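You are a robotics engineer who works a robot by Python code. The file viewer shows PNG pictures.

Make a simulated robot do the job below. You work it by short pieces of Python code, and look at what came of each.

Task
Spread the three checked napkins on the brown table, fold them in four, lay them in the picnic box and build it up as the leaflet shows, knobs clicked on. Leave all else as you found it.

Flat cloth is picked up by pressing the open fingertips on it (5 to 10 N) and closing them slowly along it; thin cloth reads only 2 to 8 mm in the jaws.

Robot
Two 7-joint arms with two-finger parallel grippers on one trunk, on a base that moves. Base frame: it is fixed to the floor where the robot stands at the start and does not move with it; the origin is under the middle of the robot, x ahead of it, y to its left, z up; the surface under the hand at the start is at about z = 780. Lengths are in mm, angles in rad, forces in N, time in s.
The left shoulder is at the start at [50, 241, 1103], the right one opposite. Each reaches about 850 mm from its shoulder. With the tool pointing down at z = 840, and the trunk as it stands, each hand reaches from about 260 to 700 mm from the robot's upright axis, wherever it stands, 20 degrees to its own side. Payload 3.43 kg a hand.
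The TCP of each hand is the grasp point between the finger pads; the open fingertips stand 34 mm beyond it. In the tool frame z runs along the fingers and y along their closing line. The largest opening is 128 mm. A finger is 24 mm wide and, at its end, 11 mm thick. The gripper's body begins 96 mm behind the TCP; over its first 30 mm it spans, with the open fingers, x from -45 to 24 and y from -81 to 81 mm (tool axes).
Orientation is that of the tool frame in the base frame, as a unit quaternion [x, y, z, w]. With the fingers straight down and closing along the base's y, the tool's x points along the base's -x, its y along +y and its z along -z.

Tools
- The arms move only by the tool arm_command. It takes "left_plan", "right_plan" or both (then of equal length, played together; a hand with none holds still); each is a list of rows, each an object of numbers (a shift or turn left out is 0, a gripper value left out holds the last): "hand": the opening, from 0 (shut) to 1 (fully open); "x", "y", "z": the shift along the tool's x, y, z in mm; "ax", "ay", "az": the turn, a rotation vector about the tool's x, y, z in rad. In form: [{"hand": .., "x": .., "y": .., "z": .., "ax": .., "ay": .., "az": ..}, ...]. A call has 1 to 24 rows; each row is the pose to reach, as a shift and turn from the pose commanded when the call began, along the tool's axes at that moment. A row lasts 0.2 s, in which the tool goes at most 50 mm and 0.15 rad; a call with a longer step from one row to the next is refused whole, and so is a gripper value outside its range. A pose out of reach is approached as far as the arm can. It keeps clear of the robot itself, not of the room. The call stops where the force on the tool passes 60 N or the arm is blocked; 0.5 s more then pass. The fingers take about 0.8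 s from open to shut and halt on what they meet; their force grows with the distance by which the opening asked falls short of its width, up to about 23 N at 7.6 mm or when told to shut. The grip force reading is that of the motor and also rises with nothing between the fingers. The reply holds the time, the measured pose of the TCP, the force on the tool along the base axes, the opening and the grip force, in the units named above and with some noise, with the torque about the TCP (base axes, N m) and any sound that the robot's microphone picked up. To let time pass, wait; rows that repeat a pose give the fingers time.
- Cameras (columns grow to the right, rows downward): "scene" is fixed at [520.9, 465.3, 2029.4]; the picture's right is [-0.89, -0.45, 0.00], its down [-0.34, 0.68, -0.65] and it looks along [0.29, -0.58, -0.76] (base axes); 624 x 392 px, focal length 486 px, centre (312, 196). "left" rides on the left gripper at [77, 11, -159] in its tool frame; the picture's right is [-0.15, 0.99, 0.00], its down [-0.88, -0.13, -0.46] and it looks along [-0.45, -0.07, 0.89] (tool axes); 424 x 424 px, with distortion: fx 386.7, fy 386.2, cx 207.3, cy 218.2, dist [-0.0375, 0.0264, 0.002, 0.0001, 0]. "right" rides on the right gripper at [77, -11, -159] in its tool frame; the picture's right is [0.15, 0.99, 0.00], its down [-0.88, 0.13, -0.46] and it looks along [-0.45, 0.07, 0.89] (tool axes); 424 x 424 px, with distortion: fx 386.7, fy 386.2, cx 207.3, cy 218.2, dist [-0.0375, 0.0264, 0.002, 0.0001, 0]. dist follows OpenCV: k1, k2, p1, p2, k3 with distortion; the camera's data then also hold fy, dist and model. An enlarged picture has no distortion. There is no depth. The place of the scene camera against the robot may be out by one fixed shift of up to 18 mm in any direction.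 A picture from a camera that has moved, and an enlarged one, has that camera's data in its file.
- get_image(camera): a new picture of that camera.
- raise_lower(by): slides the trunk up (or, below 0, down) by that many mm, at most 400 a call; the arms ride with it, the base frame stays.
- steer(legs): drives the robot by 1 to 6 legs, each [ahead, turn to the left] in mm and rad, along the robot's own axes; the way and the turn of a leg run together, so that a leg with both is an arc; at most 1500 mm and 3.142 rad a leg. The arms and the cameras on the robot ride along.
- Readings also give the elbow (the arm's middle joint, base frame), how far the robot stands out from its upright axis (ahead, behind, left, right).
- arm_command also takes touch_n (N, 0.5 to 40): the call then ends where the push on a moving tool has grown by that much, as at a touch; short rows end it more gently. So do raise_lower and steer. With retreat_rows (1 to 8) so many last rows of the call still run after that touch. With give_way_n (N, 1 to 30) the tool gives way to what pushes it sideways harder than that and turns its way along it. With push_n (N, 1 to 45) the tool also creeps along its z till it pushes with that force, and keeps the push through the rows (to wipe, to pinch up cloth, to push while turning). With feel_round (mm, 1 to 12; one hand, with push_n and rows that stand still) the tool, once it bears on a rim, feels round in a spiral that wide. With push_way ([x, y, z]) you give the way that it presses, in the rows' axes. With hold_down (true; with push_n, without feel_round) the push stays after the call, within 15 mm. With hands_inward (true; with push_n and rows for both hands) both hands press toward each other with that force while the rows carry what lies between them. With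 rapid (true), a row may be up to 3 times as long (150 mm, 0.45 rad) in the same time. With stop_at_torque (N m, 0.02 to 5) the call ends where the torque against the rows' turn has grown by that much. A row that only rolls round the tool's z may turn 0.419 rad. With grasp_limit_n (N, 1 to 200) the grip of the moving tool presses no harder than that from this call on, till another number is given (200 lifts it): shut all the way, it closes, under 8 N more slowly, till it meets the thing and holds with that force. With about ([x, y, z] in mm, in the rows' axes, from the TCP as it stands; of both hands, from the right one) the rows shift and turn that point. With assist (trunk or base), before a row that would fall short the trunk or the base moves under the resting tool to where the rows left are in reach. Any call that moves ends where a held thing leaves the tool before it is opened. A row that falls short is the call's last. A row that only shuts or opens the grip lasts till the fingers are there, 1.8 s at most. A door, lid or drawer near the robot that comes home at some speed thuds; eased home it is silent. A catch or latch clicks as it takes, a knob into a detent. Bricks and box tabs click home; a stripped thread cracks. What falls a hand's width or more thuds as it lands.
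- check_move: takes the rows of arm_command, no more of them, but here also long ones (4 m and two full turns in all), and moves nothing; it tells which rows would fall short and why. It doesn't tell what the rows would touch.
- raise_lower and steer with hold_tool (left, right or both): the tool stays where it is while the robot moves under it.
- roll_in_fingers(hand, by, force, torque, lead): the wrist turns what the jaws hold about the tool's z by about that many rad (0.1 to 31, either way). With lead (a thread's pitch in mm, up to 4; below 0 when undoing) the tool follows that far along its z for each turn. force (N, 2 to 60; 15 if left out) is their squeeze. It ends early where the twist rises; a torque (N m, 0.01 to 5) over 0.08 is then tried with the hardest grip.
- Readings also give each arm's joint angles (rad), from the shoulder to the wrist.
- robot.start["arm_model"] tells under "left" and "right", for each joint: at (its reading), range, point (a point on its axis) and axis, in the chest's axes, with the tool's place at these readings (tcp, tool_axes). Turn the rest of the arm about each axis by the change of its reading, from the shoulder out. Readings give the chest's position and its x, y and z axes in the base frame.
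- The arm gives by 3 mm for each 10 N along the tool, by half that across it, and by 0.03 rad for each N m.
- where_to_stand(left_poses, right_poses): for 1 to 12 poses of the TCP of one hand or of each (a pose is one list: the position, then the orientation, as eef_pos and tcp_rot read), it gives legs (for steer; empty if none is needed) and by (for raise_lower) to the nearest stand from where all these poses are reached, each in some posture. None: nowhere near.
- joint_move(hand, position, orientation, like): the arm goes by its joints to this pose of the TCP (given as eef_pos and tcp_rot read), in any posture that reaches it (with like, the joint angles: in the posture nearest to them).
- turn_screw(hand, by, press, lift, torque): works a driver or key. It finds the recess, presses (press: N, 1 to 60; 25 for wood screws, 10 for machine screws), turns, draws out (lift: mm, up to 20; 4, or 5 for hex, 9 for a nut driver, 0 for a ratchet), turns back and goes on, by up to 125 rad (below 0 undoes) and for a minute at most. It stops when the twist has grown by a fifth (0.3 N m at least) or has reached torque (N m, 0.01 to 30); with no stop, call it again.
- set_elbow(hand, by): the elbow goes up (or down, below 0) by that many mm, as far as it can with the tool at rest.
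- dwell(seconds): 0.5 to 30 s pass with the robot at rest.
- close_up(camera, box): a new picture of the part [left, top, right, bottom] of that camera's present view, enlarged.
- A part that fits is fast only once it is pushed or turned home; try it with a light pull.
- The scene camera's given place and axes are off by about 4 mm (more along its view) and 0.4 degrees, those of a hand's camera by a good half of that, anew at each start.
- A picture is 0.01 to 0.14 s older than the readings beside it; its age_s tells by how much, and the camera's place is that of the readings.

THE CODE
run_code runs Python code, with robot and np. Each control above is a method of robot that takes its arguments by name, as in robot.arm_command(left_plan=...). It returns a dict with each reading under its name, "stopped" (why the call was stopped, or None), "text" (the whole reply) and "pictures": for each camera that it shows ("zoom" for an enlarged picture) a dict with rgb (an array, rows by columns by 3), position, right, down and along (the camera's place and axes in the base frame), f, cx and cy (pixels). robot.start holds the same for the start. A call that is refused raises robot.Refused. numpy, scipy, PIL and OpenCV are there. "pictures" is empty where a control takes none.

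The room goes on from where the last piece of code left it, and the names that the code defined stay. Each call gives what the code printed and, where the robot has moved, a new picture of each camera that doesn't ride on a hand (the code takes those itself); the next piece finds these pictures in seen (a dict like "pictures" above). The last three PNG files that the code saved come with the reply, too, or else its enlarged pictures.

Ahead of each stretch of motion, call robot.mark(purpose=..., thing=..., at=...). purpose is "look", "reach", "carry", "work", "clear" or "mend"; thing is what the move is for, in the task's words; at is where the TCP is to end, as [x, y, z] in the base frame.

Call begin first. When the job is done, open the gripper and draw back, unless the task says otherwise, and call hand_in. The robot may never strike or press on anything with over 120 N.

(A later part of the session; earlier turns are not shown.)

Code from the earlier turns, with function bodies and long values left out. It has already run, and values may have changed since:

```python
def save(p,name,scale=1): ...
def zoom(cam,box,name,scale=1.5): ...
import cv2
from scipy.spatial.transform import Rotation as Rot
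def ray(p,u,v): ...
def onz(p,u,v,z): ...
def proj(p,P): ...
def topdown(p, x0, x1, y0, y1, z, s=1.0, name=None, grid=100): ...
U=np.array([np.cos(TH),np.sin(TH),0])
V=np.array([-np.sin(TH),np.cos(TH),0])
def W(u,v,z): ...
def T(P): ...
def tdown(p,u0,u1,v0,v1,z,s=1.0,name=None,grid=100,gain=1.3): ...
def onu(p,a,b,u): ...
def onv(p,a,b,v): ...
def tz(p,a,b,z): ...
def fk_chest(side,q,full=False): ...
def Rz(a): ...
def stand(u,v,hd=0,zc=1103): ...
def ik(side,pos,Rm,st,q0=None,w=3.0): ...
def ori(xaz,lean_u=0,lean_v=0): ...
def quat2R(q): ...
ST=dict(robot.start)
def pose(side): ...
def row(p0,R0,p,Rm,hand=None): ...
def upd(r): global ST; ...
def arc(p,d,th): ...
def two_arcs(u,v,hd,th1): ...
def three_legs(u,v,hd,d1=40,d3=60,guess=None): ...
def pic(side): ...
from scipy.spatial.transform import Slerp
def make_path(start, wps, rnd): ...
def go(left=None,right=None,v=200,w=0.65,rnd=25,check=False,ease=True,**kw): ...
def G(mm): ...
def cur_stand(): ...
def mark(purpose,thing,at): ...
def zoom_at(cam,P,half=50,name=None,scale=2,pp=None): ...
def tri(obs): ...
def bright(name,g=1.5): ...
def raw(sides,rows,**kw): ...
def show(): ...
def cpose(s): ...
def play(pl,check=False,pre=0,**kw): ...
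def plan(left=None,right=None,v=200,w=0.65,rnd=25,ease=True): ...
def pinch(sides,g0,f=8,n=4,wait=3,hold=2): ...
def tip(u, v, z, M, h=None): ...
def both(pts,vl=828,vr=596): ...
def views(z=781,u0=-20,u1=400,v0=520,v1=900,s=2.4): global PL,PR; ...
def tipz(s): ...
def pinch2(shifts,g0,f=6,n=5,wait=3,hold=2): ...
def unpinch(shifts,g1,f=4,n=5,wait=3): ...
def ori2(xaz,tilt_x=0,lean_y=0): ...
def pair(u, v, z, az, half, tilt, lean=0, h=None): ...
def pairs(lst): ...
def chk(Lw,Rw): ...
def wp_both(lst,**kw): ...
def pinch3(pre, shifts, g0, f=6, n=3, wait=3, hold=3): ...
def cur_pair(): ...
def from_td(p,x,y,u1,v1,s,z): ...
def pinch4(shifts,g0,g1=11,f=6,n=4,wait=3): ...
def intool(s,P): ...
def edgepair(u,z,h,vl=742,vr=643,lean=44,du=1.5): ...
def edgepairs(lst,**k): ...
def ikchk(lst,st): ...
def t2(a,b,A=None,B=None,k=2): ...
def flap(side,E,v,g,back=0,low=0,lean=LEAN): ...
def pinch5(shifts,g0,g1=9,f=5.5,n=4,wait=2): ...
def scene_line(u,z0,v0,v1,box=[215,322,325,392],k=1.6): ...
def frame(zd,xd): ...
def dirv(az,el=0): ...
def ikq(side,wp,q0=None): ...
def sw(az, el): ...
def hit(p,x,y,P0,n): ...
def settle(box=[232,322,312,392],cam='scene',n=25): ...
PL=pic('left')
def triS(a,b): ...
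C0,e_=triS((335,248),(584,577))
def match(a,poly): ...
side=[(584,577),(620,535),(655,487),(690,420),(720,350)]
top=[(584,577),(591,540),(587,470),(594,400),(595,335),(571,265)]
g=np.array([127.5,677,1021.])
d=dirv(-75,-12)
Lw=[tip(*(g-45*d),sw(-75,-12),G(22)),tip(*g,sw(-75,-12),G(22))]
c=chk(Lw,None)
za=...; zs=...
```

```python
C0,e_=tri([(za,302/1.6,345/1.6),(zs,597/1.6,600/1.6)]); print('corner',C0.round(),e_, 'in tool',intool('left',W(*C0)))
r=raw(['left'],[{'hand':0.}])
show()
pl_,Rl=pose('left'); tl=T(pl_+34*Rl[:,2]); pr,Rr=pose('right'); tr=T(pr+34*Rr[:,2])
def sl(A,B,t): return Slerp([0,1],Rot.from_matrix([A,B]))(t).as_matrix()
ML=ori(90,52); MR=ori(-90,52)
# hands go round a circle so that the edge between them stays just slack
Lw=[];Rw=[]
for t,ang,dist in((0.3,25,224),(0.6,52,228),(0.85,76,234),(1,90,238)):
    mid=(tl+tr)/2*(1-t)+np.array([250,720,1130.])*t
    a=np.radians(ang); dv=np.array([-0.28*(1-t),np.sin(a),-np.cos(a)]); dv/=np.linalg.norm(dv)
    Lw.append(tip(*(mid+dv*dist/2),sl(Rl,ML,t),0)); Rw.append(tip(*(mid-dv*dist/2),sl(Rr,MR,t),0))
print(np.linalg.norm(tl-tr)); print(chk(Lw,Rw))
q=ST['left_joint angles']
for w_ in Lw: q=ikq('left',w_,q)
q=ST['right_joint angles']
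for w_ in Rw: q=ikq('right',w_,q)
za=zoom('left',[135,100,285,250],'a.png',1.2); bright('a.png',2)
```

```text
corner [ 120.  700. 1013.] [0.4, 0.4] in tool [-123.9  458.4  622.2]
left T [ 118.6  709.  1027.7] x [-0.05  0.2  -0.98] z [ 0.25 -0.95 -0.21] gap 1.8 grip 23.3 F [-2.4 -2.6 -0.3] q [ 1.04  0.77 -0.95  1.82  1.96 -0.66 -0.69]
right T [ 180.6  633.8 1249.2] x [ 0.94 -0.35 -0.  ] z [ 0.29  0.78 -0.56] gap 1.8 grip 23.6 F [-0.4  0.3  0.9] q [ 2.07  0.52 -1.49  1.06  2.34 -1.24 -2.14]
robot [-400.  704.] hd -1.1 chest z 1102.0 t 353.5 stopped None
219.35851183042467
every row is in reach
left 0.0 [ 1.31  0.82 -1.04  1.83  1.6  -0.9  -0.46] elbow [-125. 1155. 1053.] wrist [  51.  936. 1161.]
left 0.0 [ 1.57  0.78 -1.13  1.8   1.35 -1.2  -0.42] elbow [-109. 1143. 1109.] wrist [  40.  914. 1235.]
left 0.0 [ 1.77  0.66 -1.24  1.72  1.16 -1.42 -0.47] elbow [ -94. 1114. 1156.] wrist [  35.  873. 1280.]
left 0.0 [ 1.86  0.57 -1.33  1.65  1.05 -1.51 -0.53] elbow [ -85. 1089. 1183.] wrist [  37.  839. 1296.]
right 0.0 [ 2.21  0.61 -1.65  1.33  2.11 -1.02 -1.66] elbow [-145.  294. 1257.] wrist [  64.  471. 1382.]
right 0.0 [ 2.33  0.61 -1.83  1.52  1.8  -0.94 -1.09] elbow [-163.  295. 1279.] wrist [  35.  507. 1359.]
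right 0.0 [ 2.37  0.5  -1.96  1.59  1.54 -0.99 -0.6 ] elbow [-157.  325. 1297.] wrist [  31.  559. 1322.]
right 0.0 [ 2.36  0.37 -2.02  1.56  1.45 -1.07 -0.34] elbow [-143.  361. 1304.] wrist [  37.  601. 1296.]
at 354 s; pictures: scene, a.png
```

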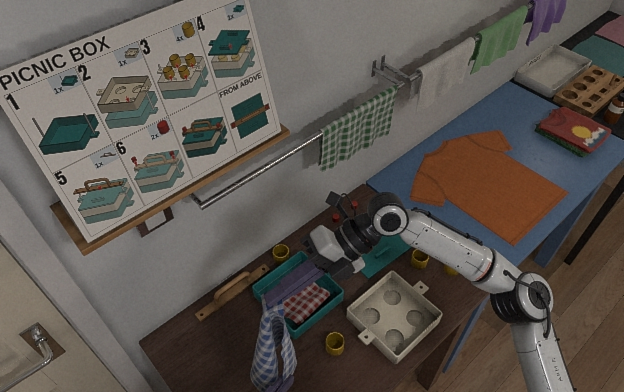

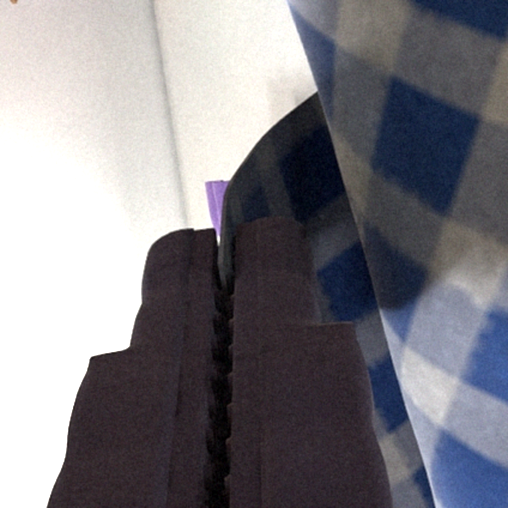

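```python
mark('mend','blue napkin',W(223,720,1151))
r=go(Lw,Rw,v=150,w=0.55,rnd=15); show()
zs=settle(box=[190,292,330,392],n=6); save(zs,'c.png',1.6); bright('c.png',1.6)
PL=pic('left'); PR=pic('right'); save(PL,'a.png',2); save(PR,'b.png',2); bright('a.png',1.4); bright('b.png',1.6)
```

```text
left T [ 222.6  838.1 1151.6] x [-0.  1.  0.] z [ 0.79  0.   -0.61] gap 1.8 grip 22.9 F [-1.9 -2.8  1.7] q [ 1.89  0.57 -1.37  1.65  1.06 -1.5  -0.51]
right T [ 223.6  600.2 1152. ] x [ 0. -1.  0.] z [ 0.79 -0.   -0.61] gap 1.8 grip 23.0 F [-1.4 -1.7 -3.1] q [ 2.47  0.32 -2.18  1.57  1.56 -0.95 -0.32]
robot [-400.  704.] hd -1.1 chest z 1100.9 t 357.7 stopped None
settled after 5
at 359 s; pictures: scene, c.png, a.png, b.png
```

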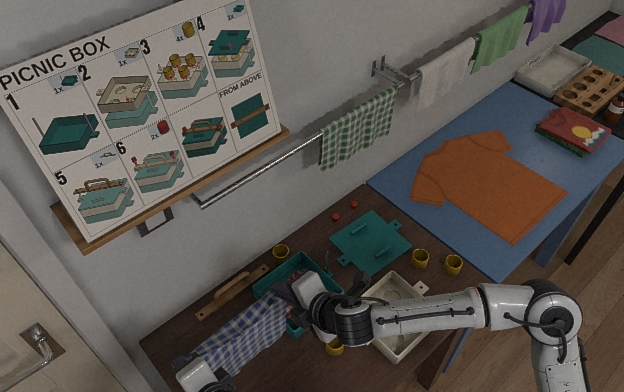

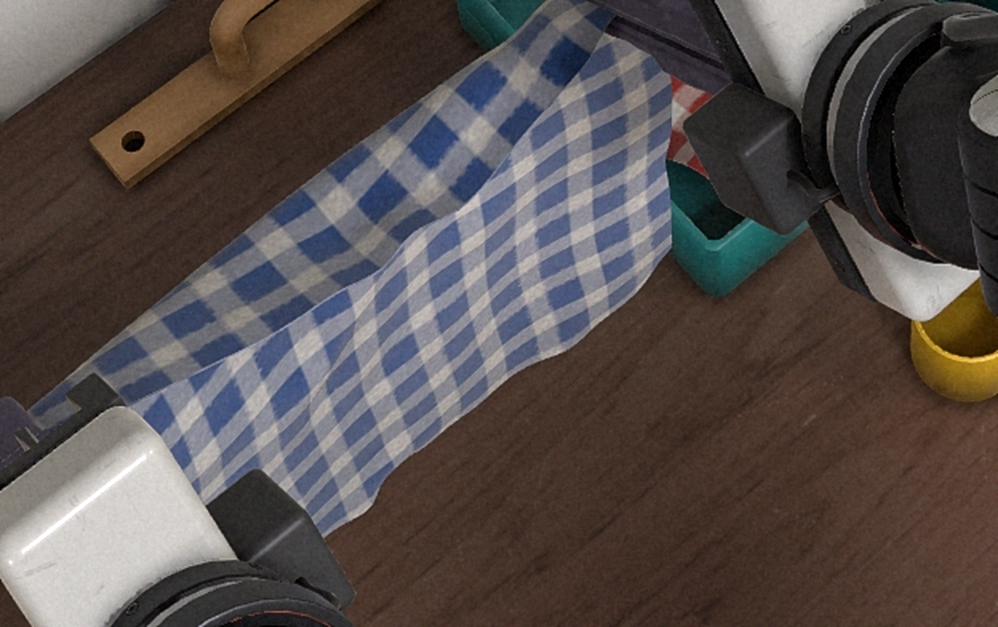

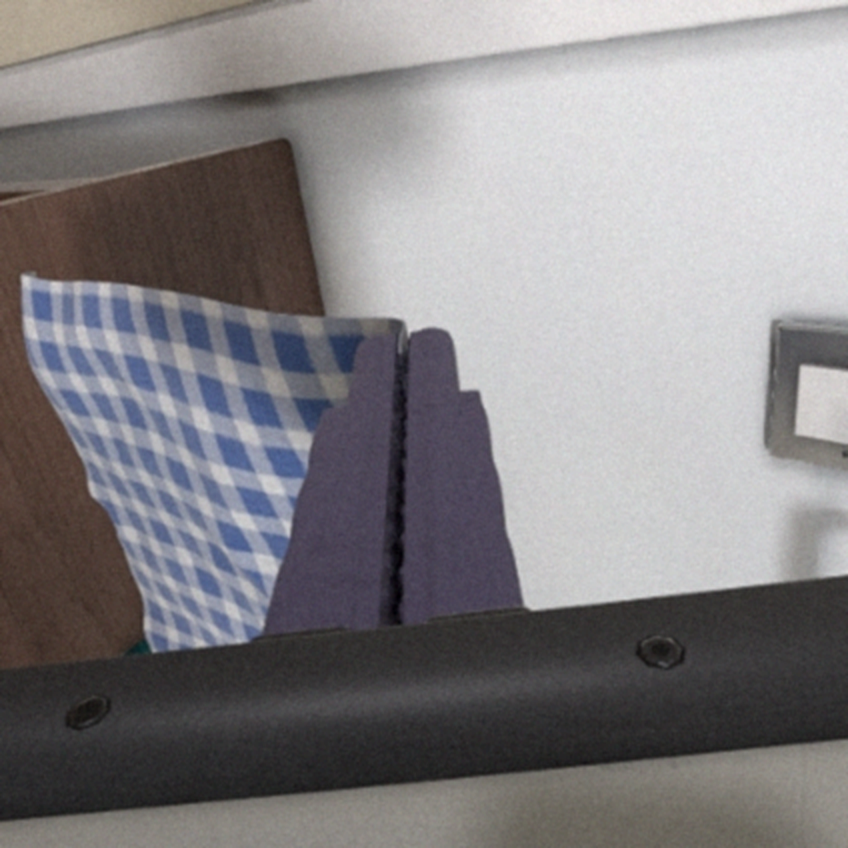

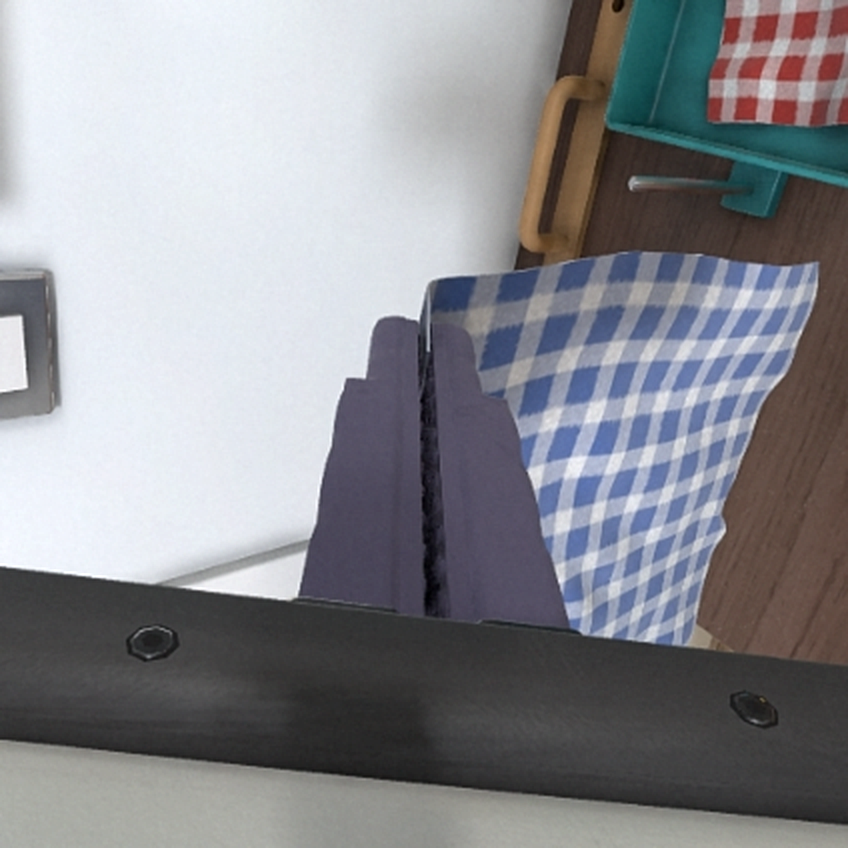

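```python
lst=[(355,722,1064,90,123,0,45,0),(270,722,1005,90,123.5,0,40,0),(100,722,835,90,123.5,0,36,0),(48,722,794,90,123.5,0,35,0)]
c=chk(*pairs(lst)); print(c)
if 'every row' in c:
    mark('carry','blue napkin',W(28,722,822))
    r=wp_both(lst,v=[110,150,170,110],rnd=25); show()
    views(u0=-20,u1=400,v0=520,v1=900,s=2.2)
```

```text
every row is in reach
left T [ 27.7 846.  822.6] x [ 0.  1. -0.] z [ 0.58 -0.   -0.82] gap 1.8 grip 22.7 F [-1.  -2.4  1.2] q [ 1.36  0.79 -1.71  2.35  0.65 -1.51  0.08]
right T [ 27.1 599.5 822.3] x [ 0. -1. -0.] z [ 0.57  0.   -0.82] gap 1.8 grip 22.9 F [-1.6 -0.8 -2.7] q [ 1.92  0.38 -2.24  2.26  0.85 -1.18  0.52]
robot [-400.  704.] hd -1.1 chest z 1101.5 t 363.7 stopped None
at 364 s; pictures: scene, a.png, b.png
```

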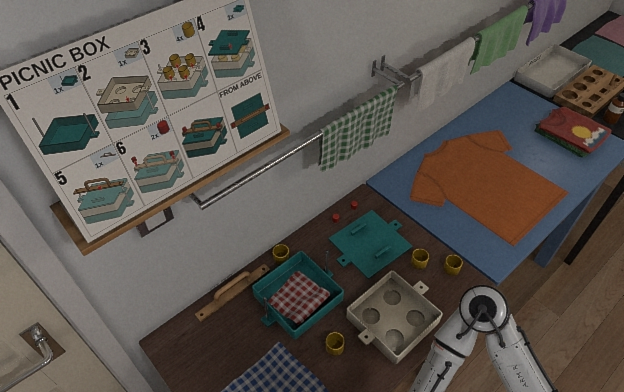

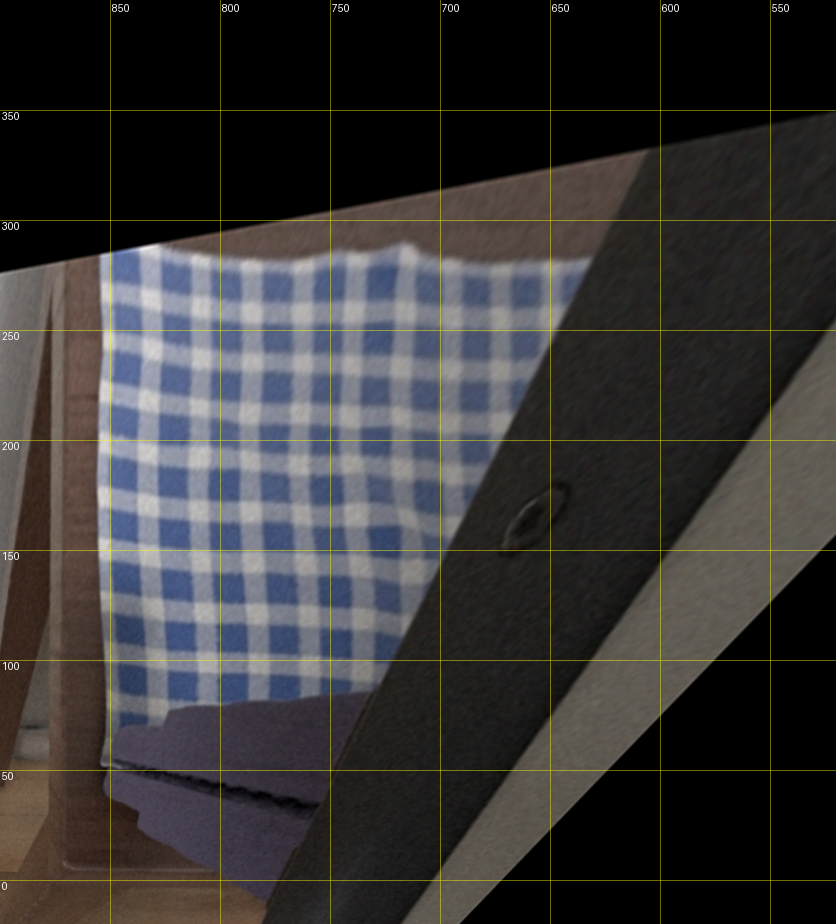

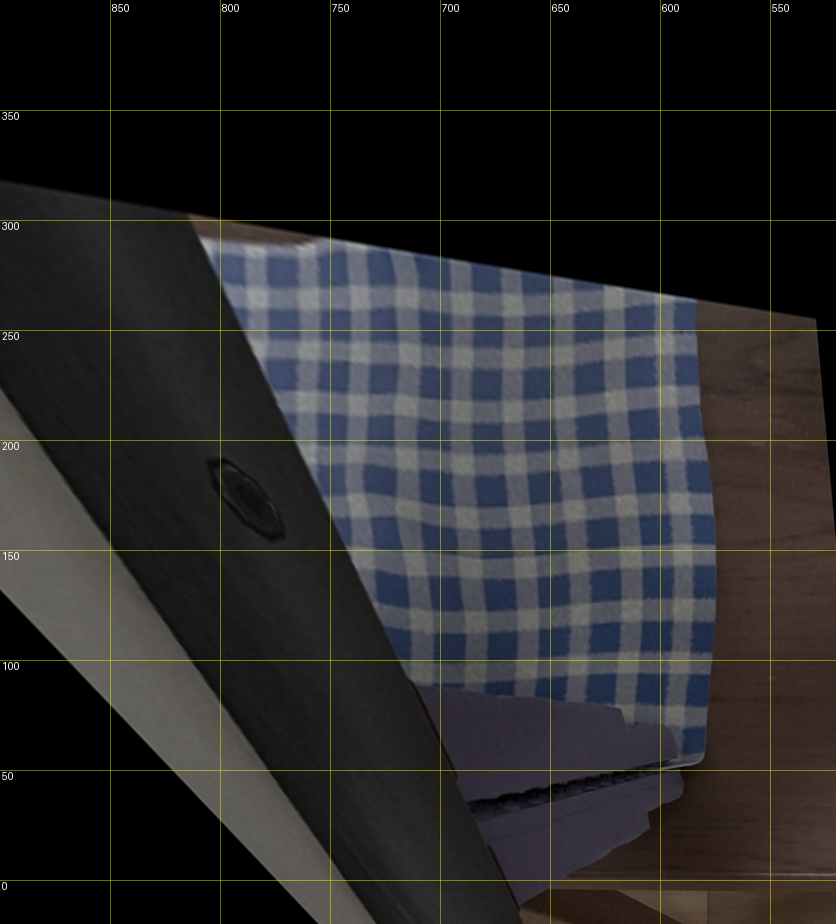

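```python
mark('clear','blue napkin',W(160,719,975))
r=wp_both([(45,722,797,90,123.5,0,35,G(20)),(26,722,812,90,123.5,0,35,G(32)),(20,722,845,90,123.5,0,18,G(44)),(160,719,940,90,123.5,0,0,G(44))],v=[40,90,160,220],rnd=15)
show(); views()
zs=robot.close_up(camera='scene',box=[215,332,325,392])['pictures']['zoom']; save(zs,'c.png',1.5); bright('c.png',1.5)
```

```text
left T [161.5 842.  972.9] x [-0.  1. -0.] z [-0.01 -0.   -1.  ] gap 43.7 grip 0.1 F [ 0.5 -1.9 -0.9] q [ 1.69  0.39 -1.41  1.16  1.6  -1.81 -0.77]
right T [159.3 595.4 973.9] x [ 0.   -1.   -0.01] z [ 0.    0.01 -1.  ] gap 43.4 grip 0.1 F [-0.4  0.2 -0.2] q [ 1.96  0.24 -1.91  1.09  2.02 -1.53 -0.81]
robot [-400.  704.] hd -1.1 chest z 1102.5 t 366.5 stopped None
at 367 s; pictures: scene, a.png, b.png, c.png
```

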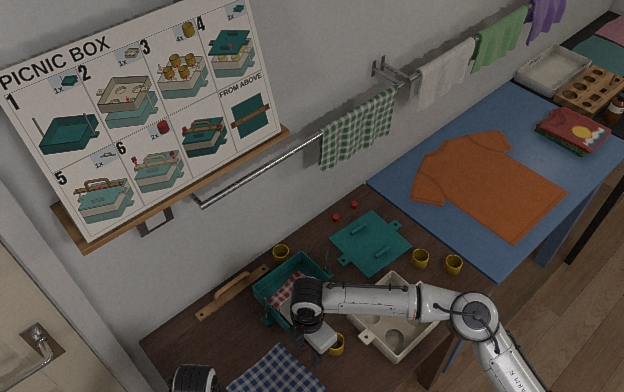

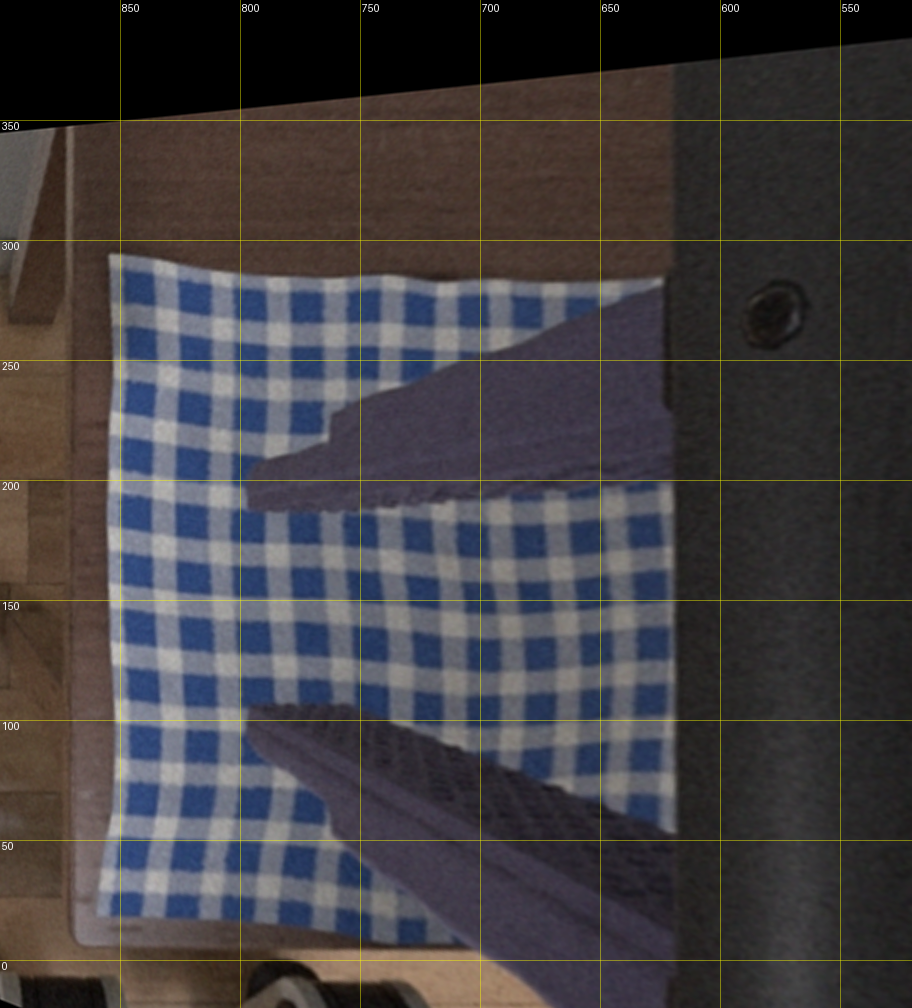

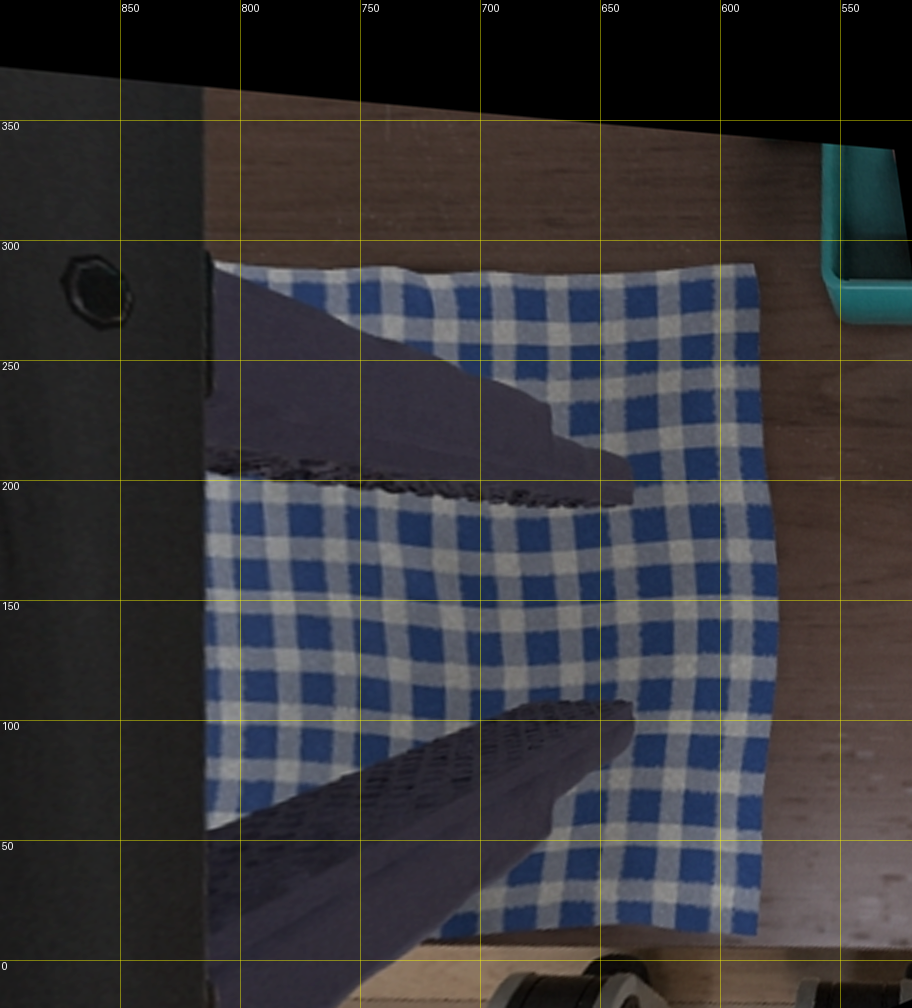

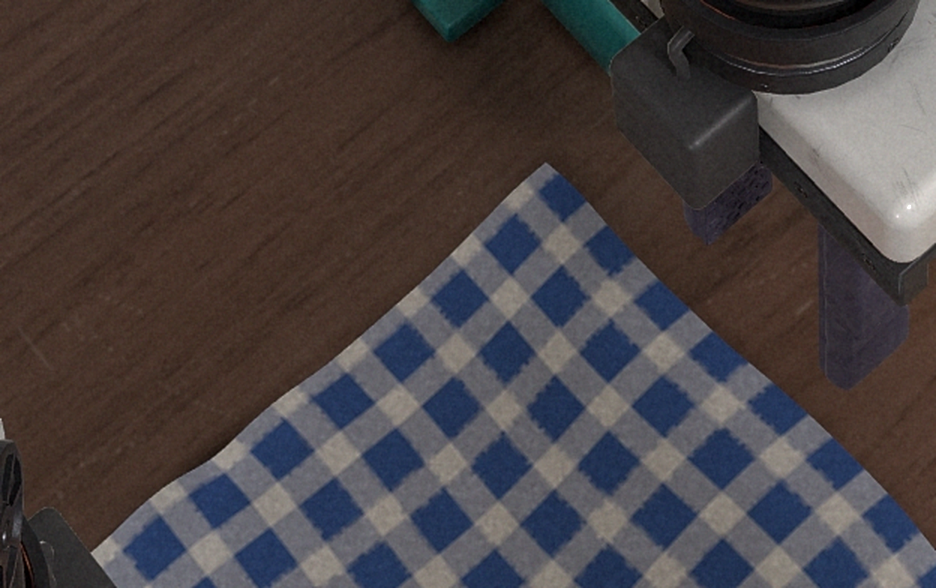

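```python
mark('reach','blue napkin',W(160,716.5,817))
r=wp_both([(160,716.5,830,89.5,123.5,0,0,G(44)),(160,716.5,784,89.5,123.5,0,0,G(44))],v=[200,100],rnd=15)
mark('work','blue napkin',W(160,716.5,816))
r=pinch5({'left':0.8*V,'right':-0.8*V},44,f=6,wait=3)
show()
PL=pic('left'); PR=pic('right')
tdown(PL,20,300,740,880,781,3,'a.png',50,1.8); tdown(PR,20,300,560,700,781,3,'b.png',50,2.2)
```

```text
{'left': (7.0, 5.6, np.float64(782.0)), 'right': (7.4, 5.5, np.float64(781.7))}
left T [161.7 841.  816.1] x [ 0.02  1.   -0.  ] z [ 0.01 -0.   -1.  ] gap 2.2 grip 18.3 F [-1.3 -0.8  3.5] q [ 1.44  0.43 -1.51  1.23  1.46 -1.53 -0.76]
right T [159.3 592.2 815.7] x [-0.01 -1.    0.  ] z [ 0.01 -0.   -1.  ] gap 2.2 grip 18.5 F [ 0.5 -0.   4.8] q [ 1.73  0.24 -2.05  1.15  1.9  -1.24 -0.76]
robot [-400.  704.] hd -1.1 chest z 1102.0 t 372.5 stopped None
at 373 s; pictures: scene, a.png, b.png
```

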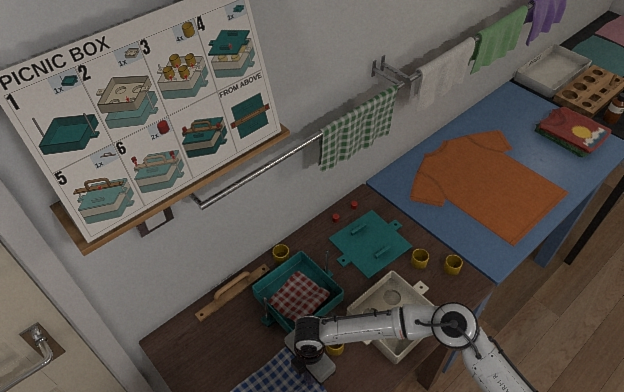

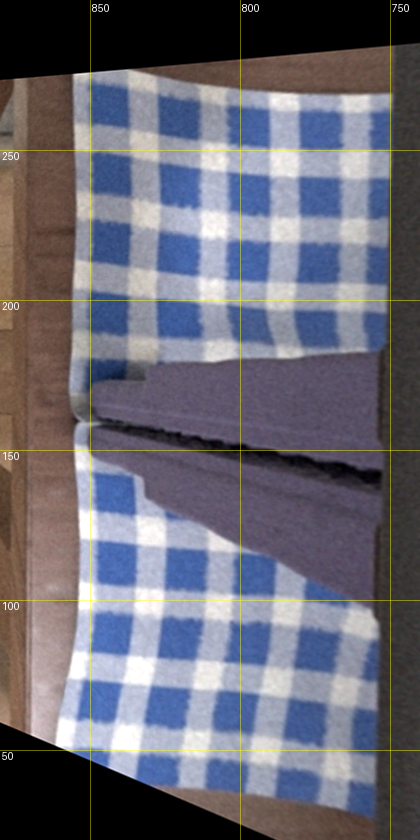

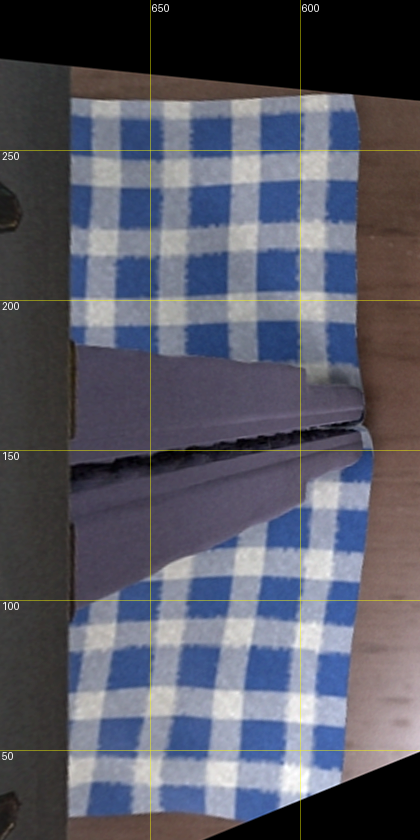

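```python
mark('work','blue napkin',W(195,716.5,952))
r=wp_both([(162,716.5,810,89.5,124.5,0,0,0),(178,716.5,880,89.8,126,0,2,0),(200,716.5,925,90,126.7,0,7,0)],v=[70,140,140],rnd=20)
show()
scene_line(200,924,580,853)
za=zoom('left',[150,70,270,190],'a.png',1.2); zb=zoom('right',[155,80,275,200],'b.png',1.2); bright('b.png',2)
```

```text
left T [195.7 842.6 958. ] x [-0.01  1.    0.  ] z [ 0.12  0.   -0.99] gap 2.2 grip 18.4 F [-1.1 -2.4 -1.5] q [ 1.67  0.39 -1.44  1.16  1.5  -1.68 -0.78]
right T [196.2 589.5 957.1] x [ 0. -1.  0.] z [ 0.12 -0.   -0.99] gap 2.2 grip 17.9 F [-1.2  2.  -1.5] q [ 1.93  0.23 -1.94  1.05  1.94 -1.42 -0.84]
robot [-400.  704.] hd -1.1 chest z 1101.5 t 374.7 stopped None
at 376 s; pictures: scene, c.png, a.png, b.png
```

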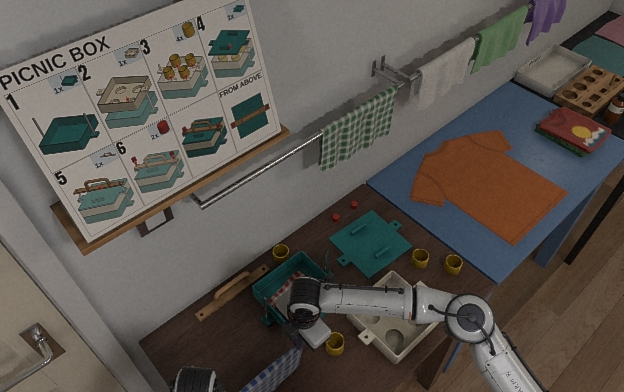

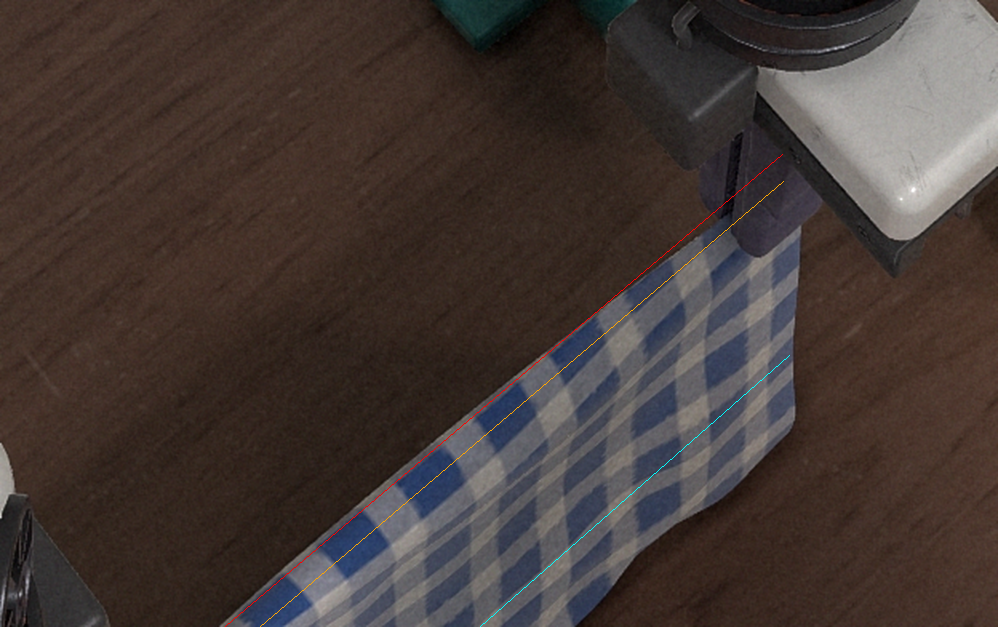

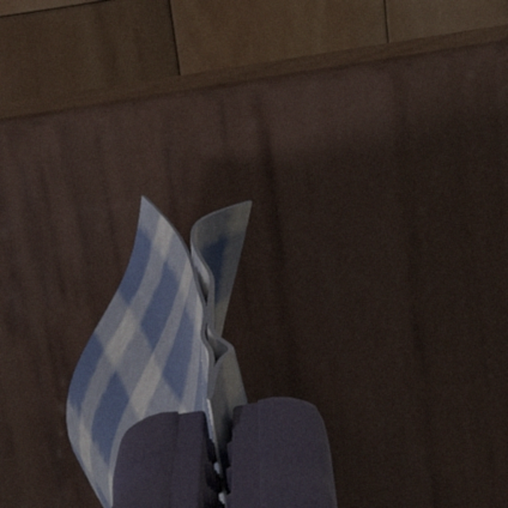

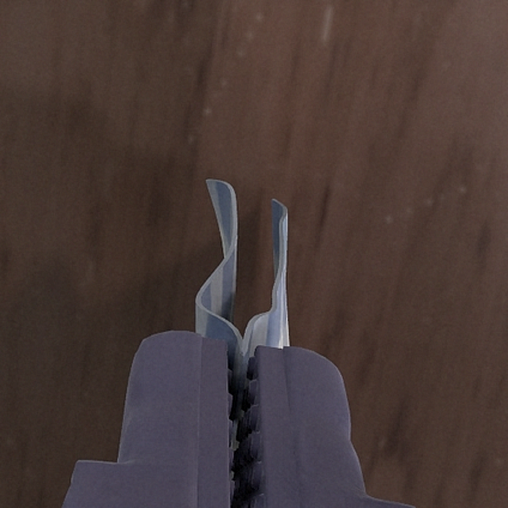

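```python
mark('work','blue napkin',W(26,716,823))
r=wp_both([(214,716.5,926,90,126.7,0,12,0),(150,716.5,903,90,126.7,0,16,0),(100,716.5,864,90,126.7,0,22,0),(62,716.5,818,90,126.7,0,28,0),(42,716.5,794,90,126.7,0,30,0)],v=[60,130,130,130,90],rnd=12)
show()
lst=[(39,716.5,797,90,126.7,0,30,G(20)),(22,716.5,814,90,126.7,0,30,G(30)),(20,716.5,850,88,124,0,18,G(44)),(55,716,905,60,100,3,5,G(60)),(82,716,925,30,76,6,0,G(70)),(94,716,925,2,58,6,0,G(70))]
c=chk(*pairs(lst)); print(c)
if 'every row' in c and not r['stopped']:
    mark('clear','blue napkin',W(20,716,880))
    r=wp_both(lst[:3],v=[40,90,160],rnd=12)
    mark('reach','blue napkin',W(94,716,959))
    r=wp_both(lst[3:],v=220,w=0.7,rnd=25)
    show(); views(u0=-30,u1=250,v0=540,v1=890,s=2.6)
```

```text
left T [ 24.8 844.4 823.9] x [0.01 1.   0.  ] z [ 0.5  -0.   -0.87] gap 2.2 grip 18.3 F [-2.5 -3.6 -0.3] q [ 1.39  0.78 -1.67  2.32  0.79 -1.5   0.03]
right T [ 25.9 590.2 823.3] x [ 0.   -1.   -0.01] z [ 0.5   0.01 -0.87] gap 2.2 grip 18.0 F [-0.8  1.2 -2.7] q [ 1.97  0.42 -2.25  2.24  0.97 -1.09  0.42]
robot [-400.  704.] hd -1.1 chest z 1101.2 t 378.5 stopped None
every row is in reach
left T [155.1 718.4 958.7] x [ 0.99  0.03 -0.1 ] z [-0.1  -0.   -0.99] gap 71.2 grip 0.1 F [ 0.2 -0.  -0.7] q [ 1.69  0.   -1.43  0.79  1.63 -1.82 -2.28]
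right T [ 32.5 713.7 958.4] x [-0.99 -0.03 -0.11] z [ 0.11  0.   -0.99] gap 70.0 grip 0.1 F [-1.3 -0.8 -0.6] q [ 2.21  0.09 -2.02  1.61  2.13 -1.2   1.24]
robot [-400.  704.] hd -1.1 chest z 1101.8 t 383.5 stopped None
at 383 s; pictures: scene, a.png, b.png
```

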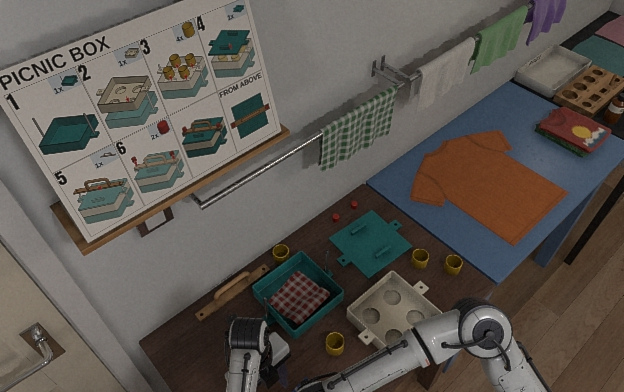

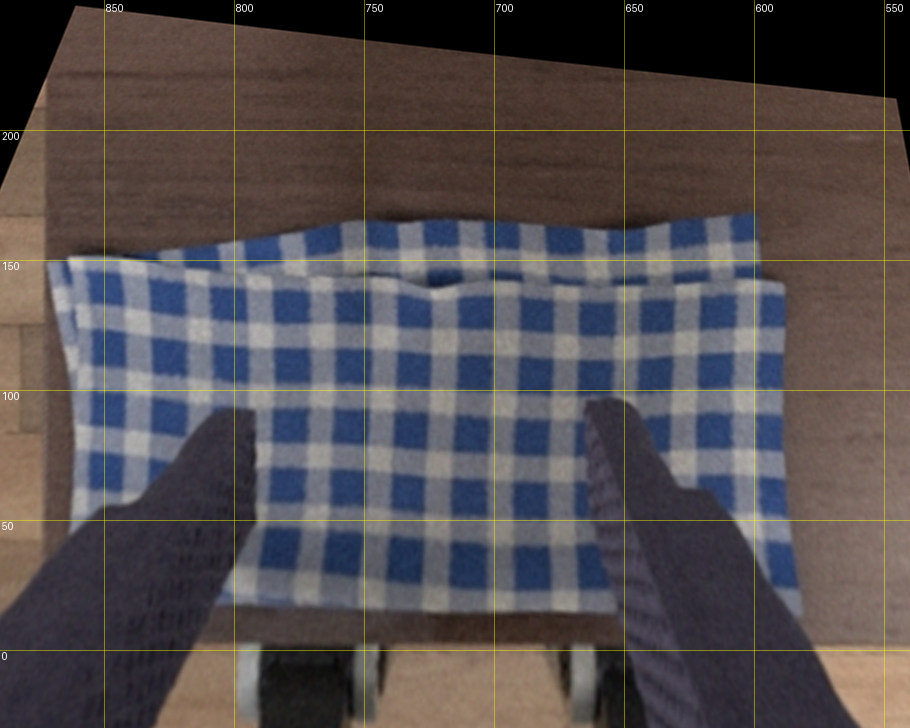

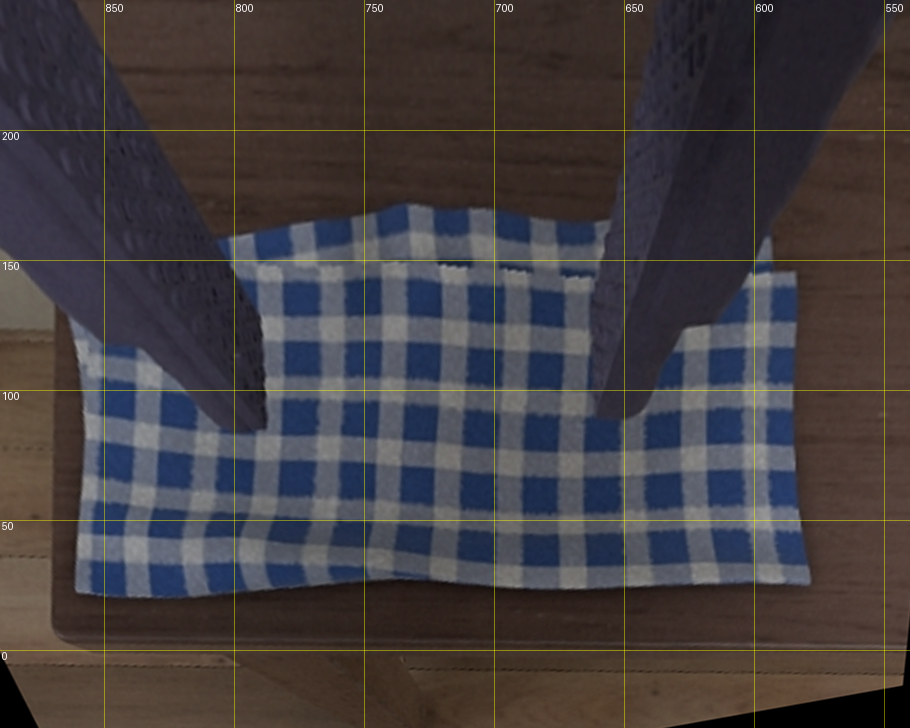

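```python
def pairT(u,v,z,az,half,tl_,tr_,lean=0,h=None):
    e=np.array([np.cos(np.radians(az)),np.sin(np.radians(az))])
    return tip(u+half*e[0],v+half*e[1],z,ori2(az,tl_,lean),h), tip(u-half*e[0],v-half*e[1],z,ori2(az+180,tr_,-lean),h)
def pairsT(lst):
    ps=[pairT(*a) for a in lst]; return [p[0] for p in ps],[p[1] for p in ps]
lst=[(91,724,835,3,54,1,8,0,G(64)),(91,724,787,3,54,1,8,0,G(64))]
c=chk(*pairsT(lst)); print(c)
if 'every row' in c:
    mark('reach','blue napkin',W(91,724,820))
    r=go(*pairsT(lst),v=[180,90],rnd=15)
    mark('work','blue napkin',W(91,724,818))
    r=pinch5({'left':0.8*U,'right':-0.8*U},64,g1=13,f=7,n=6,wait=3)
    show()
    PL=pic('left'); PR=pic('right')
    tdown(PL,-10,210,560,880,782,3,'a.png',50,1.8); tdown(PR,-10,210,560,880,782,3,'b.png',50,2.2)
    za=zoom('left',[150,100,270,220],'c.png',1.4); bright('c.png',2)
```

```text
every row is in reach
{'left': (12.4, 7.5, np.float64(782.5)), 'right': (11.6, 7.8, np.float64(783.3))}
left T [146.3 726.6 816.6] x [ 1.    0.05 -0.02] z [-0.02  0.   -1.  ] gap 10.7 grip 20.7 F [-1.3 -1.4  5.2] q [ 1.46  0.13 -1.54  1.07  1.48 -1.54 -2.14]
right T [ 32.3 721.4 816.9] x [-0.99 -0.06 -0.14] z [ 0.14  0.01 -0.99] gap 3.2 grip 4.9 F [-0.7  0.5  4.7] q [ 2.   -0.03 -2.22  1.66  1.87 -0.91  1.41]
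robot [-400.  704.] hd -1.1 chest z 1101.4 t 399.2 stopped None
at 400 s; pictures: scene, a.png, b.png, c.png
```

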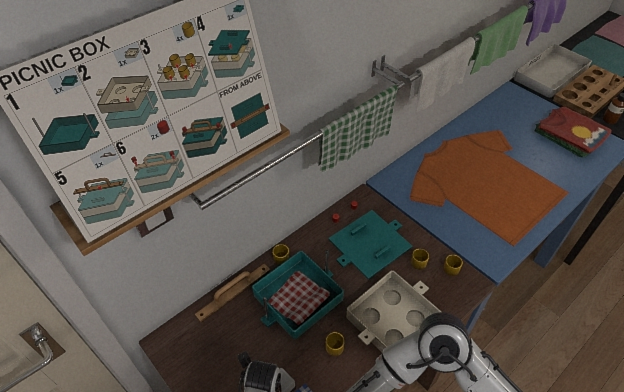

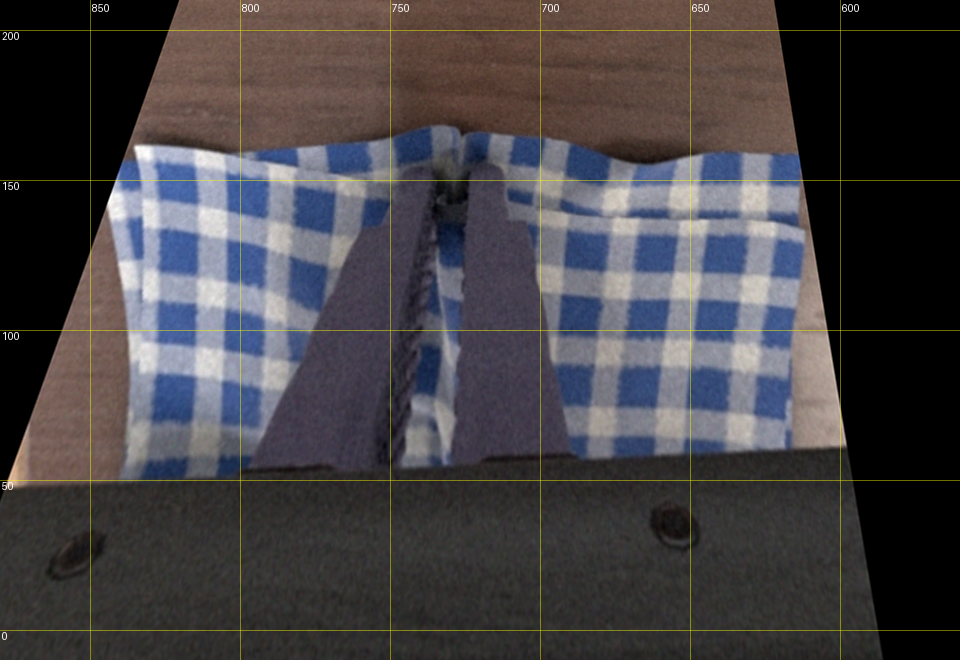

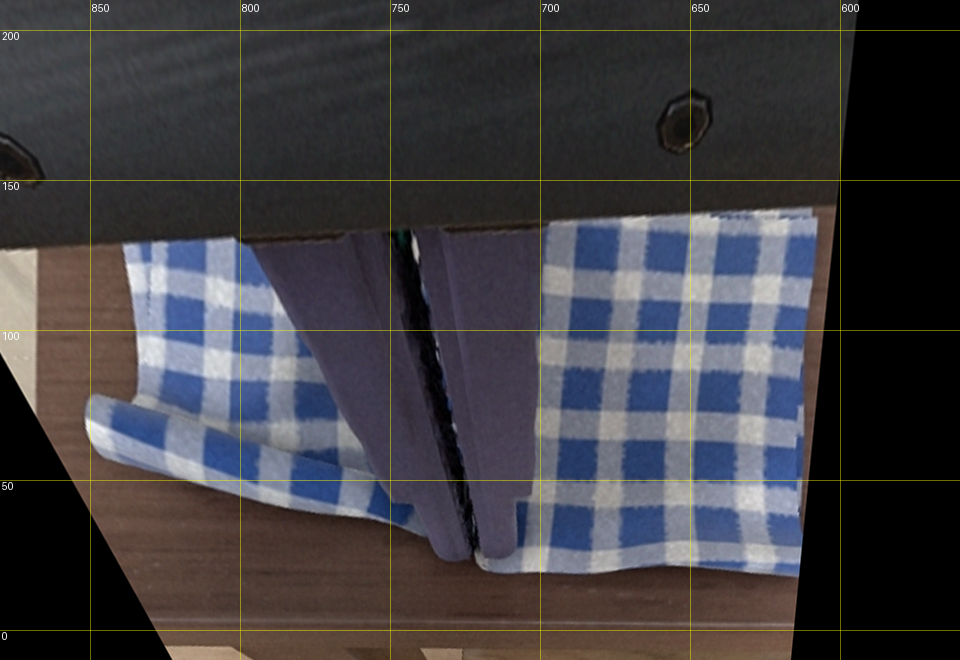

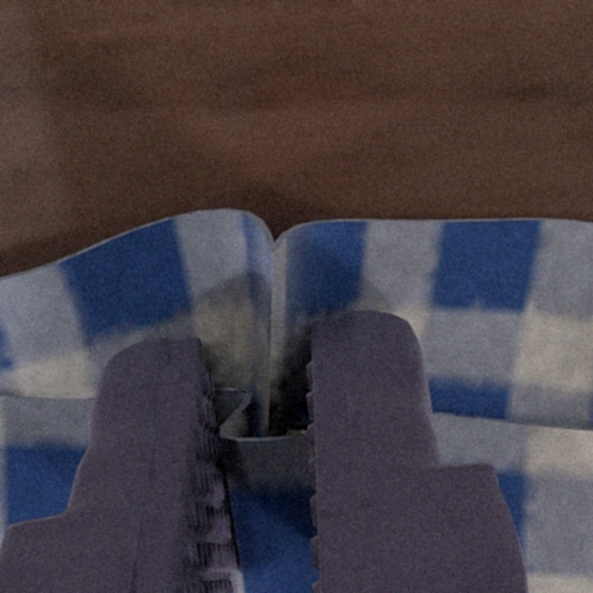

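```python
za=zoom('left',[140,130,280,330],'a.png',2); bright('a.png',2.2)
zb=zoom('right',[140,130,300,320],'b.png',2); bright('b.png',2.6)
save(PR,'c.png',2); bright('c.png',2.2)
r=upd(robot.dwell(seconds=0.5)); show()
```

```text
left T [146.3 726.6 816.6] x [ 1.    0.05 -0.02] z [-0.02  0.   -1.  ] gap 10.7 grip 20.9 F [-1.2 -1.2  4.9] q [ 1.46  0.13 -1.54  1.07  1.48 -1.54 -2.14]
right T [ 32.2 721.4 816.9] x [-0.99 -0.05 -0.14] z [ 0.14  0.01 -0.99] gap 3.1 grip 4.5 F [-0.7  0.5  4.1] q [ 2.   -0.03 -2.22  1.66  1.87 -0.91  1.41]
robot [-400.  704.] hd -1.1 chest z 1101.5 t 400.1 stopped None
at 400 s; pictures: scene, a.png, b.png, c.png
```

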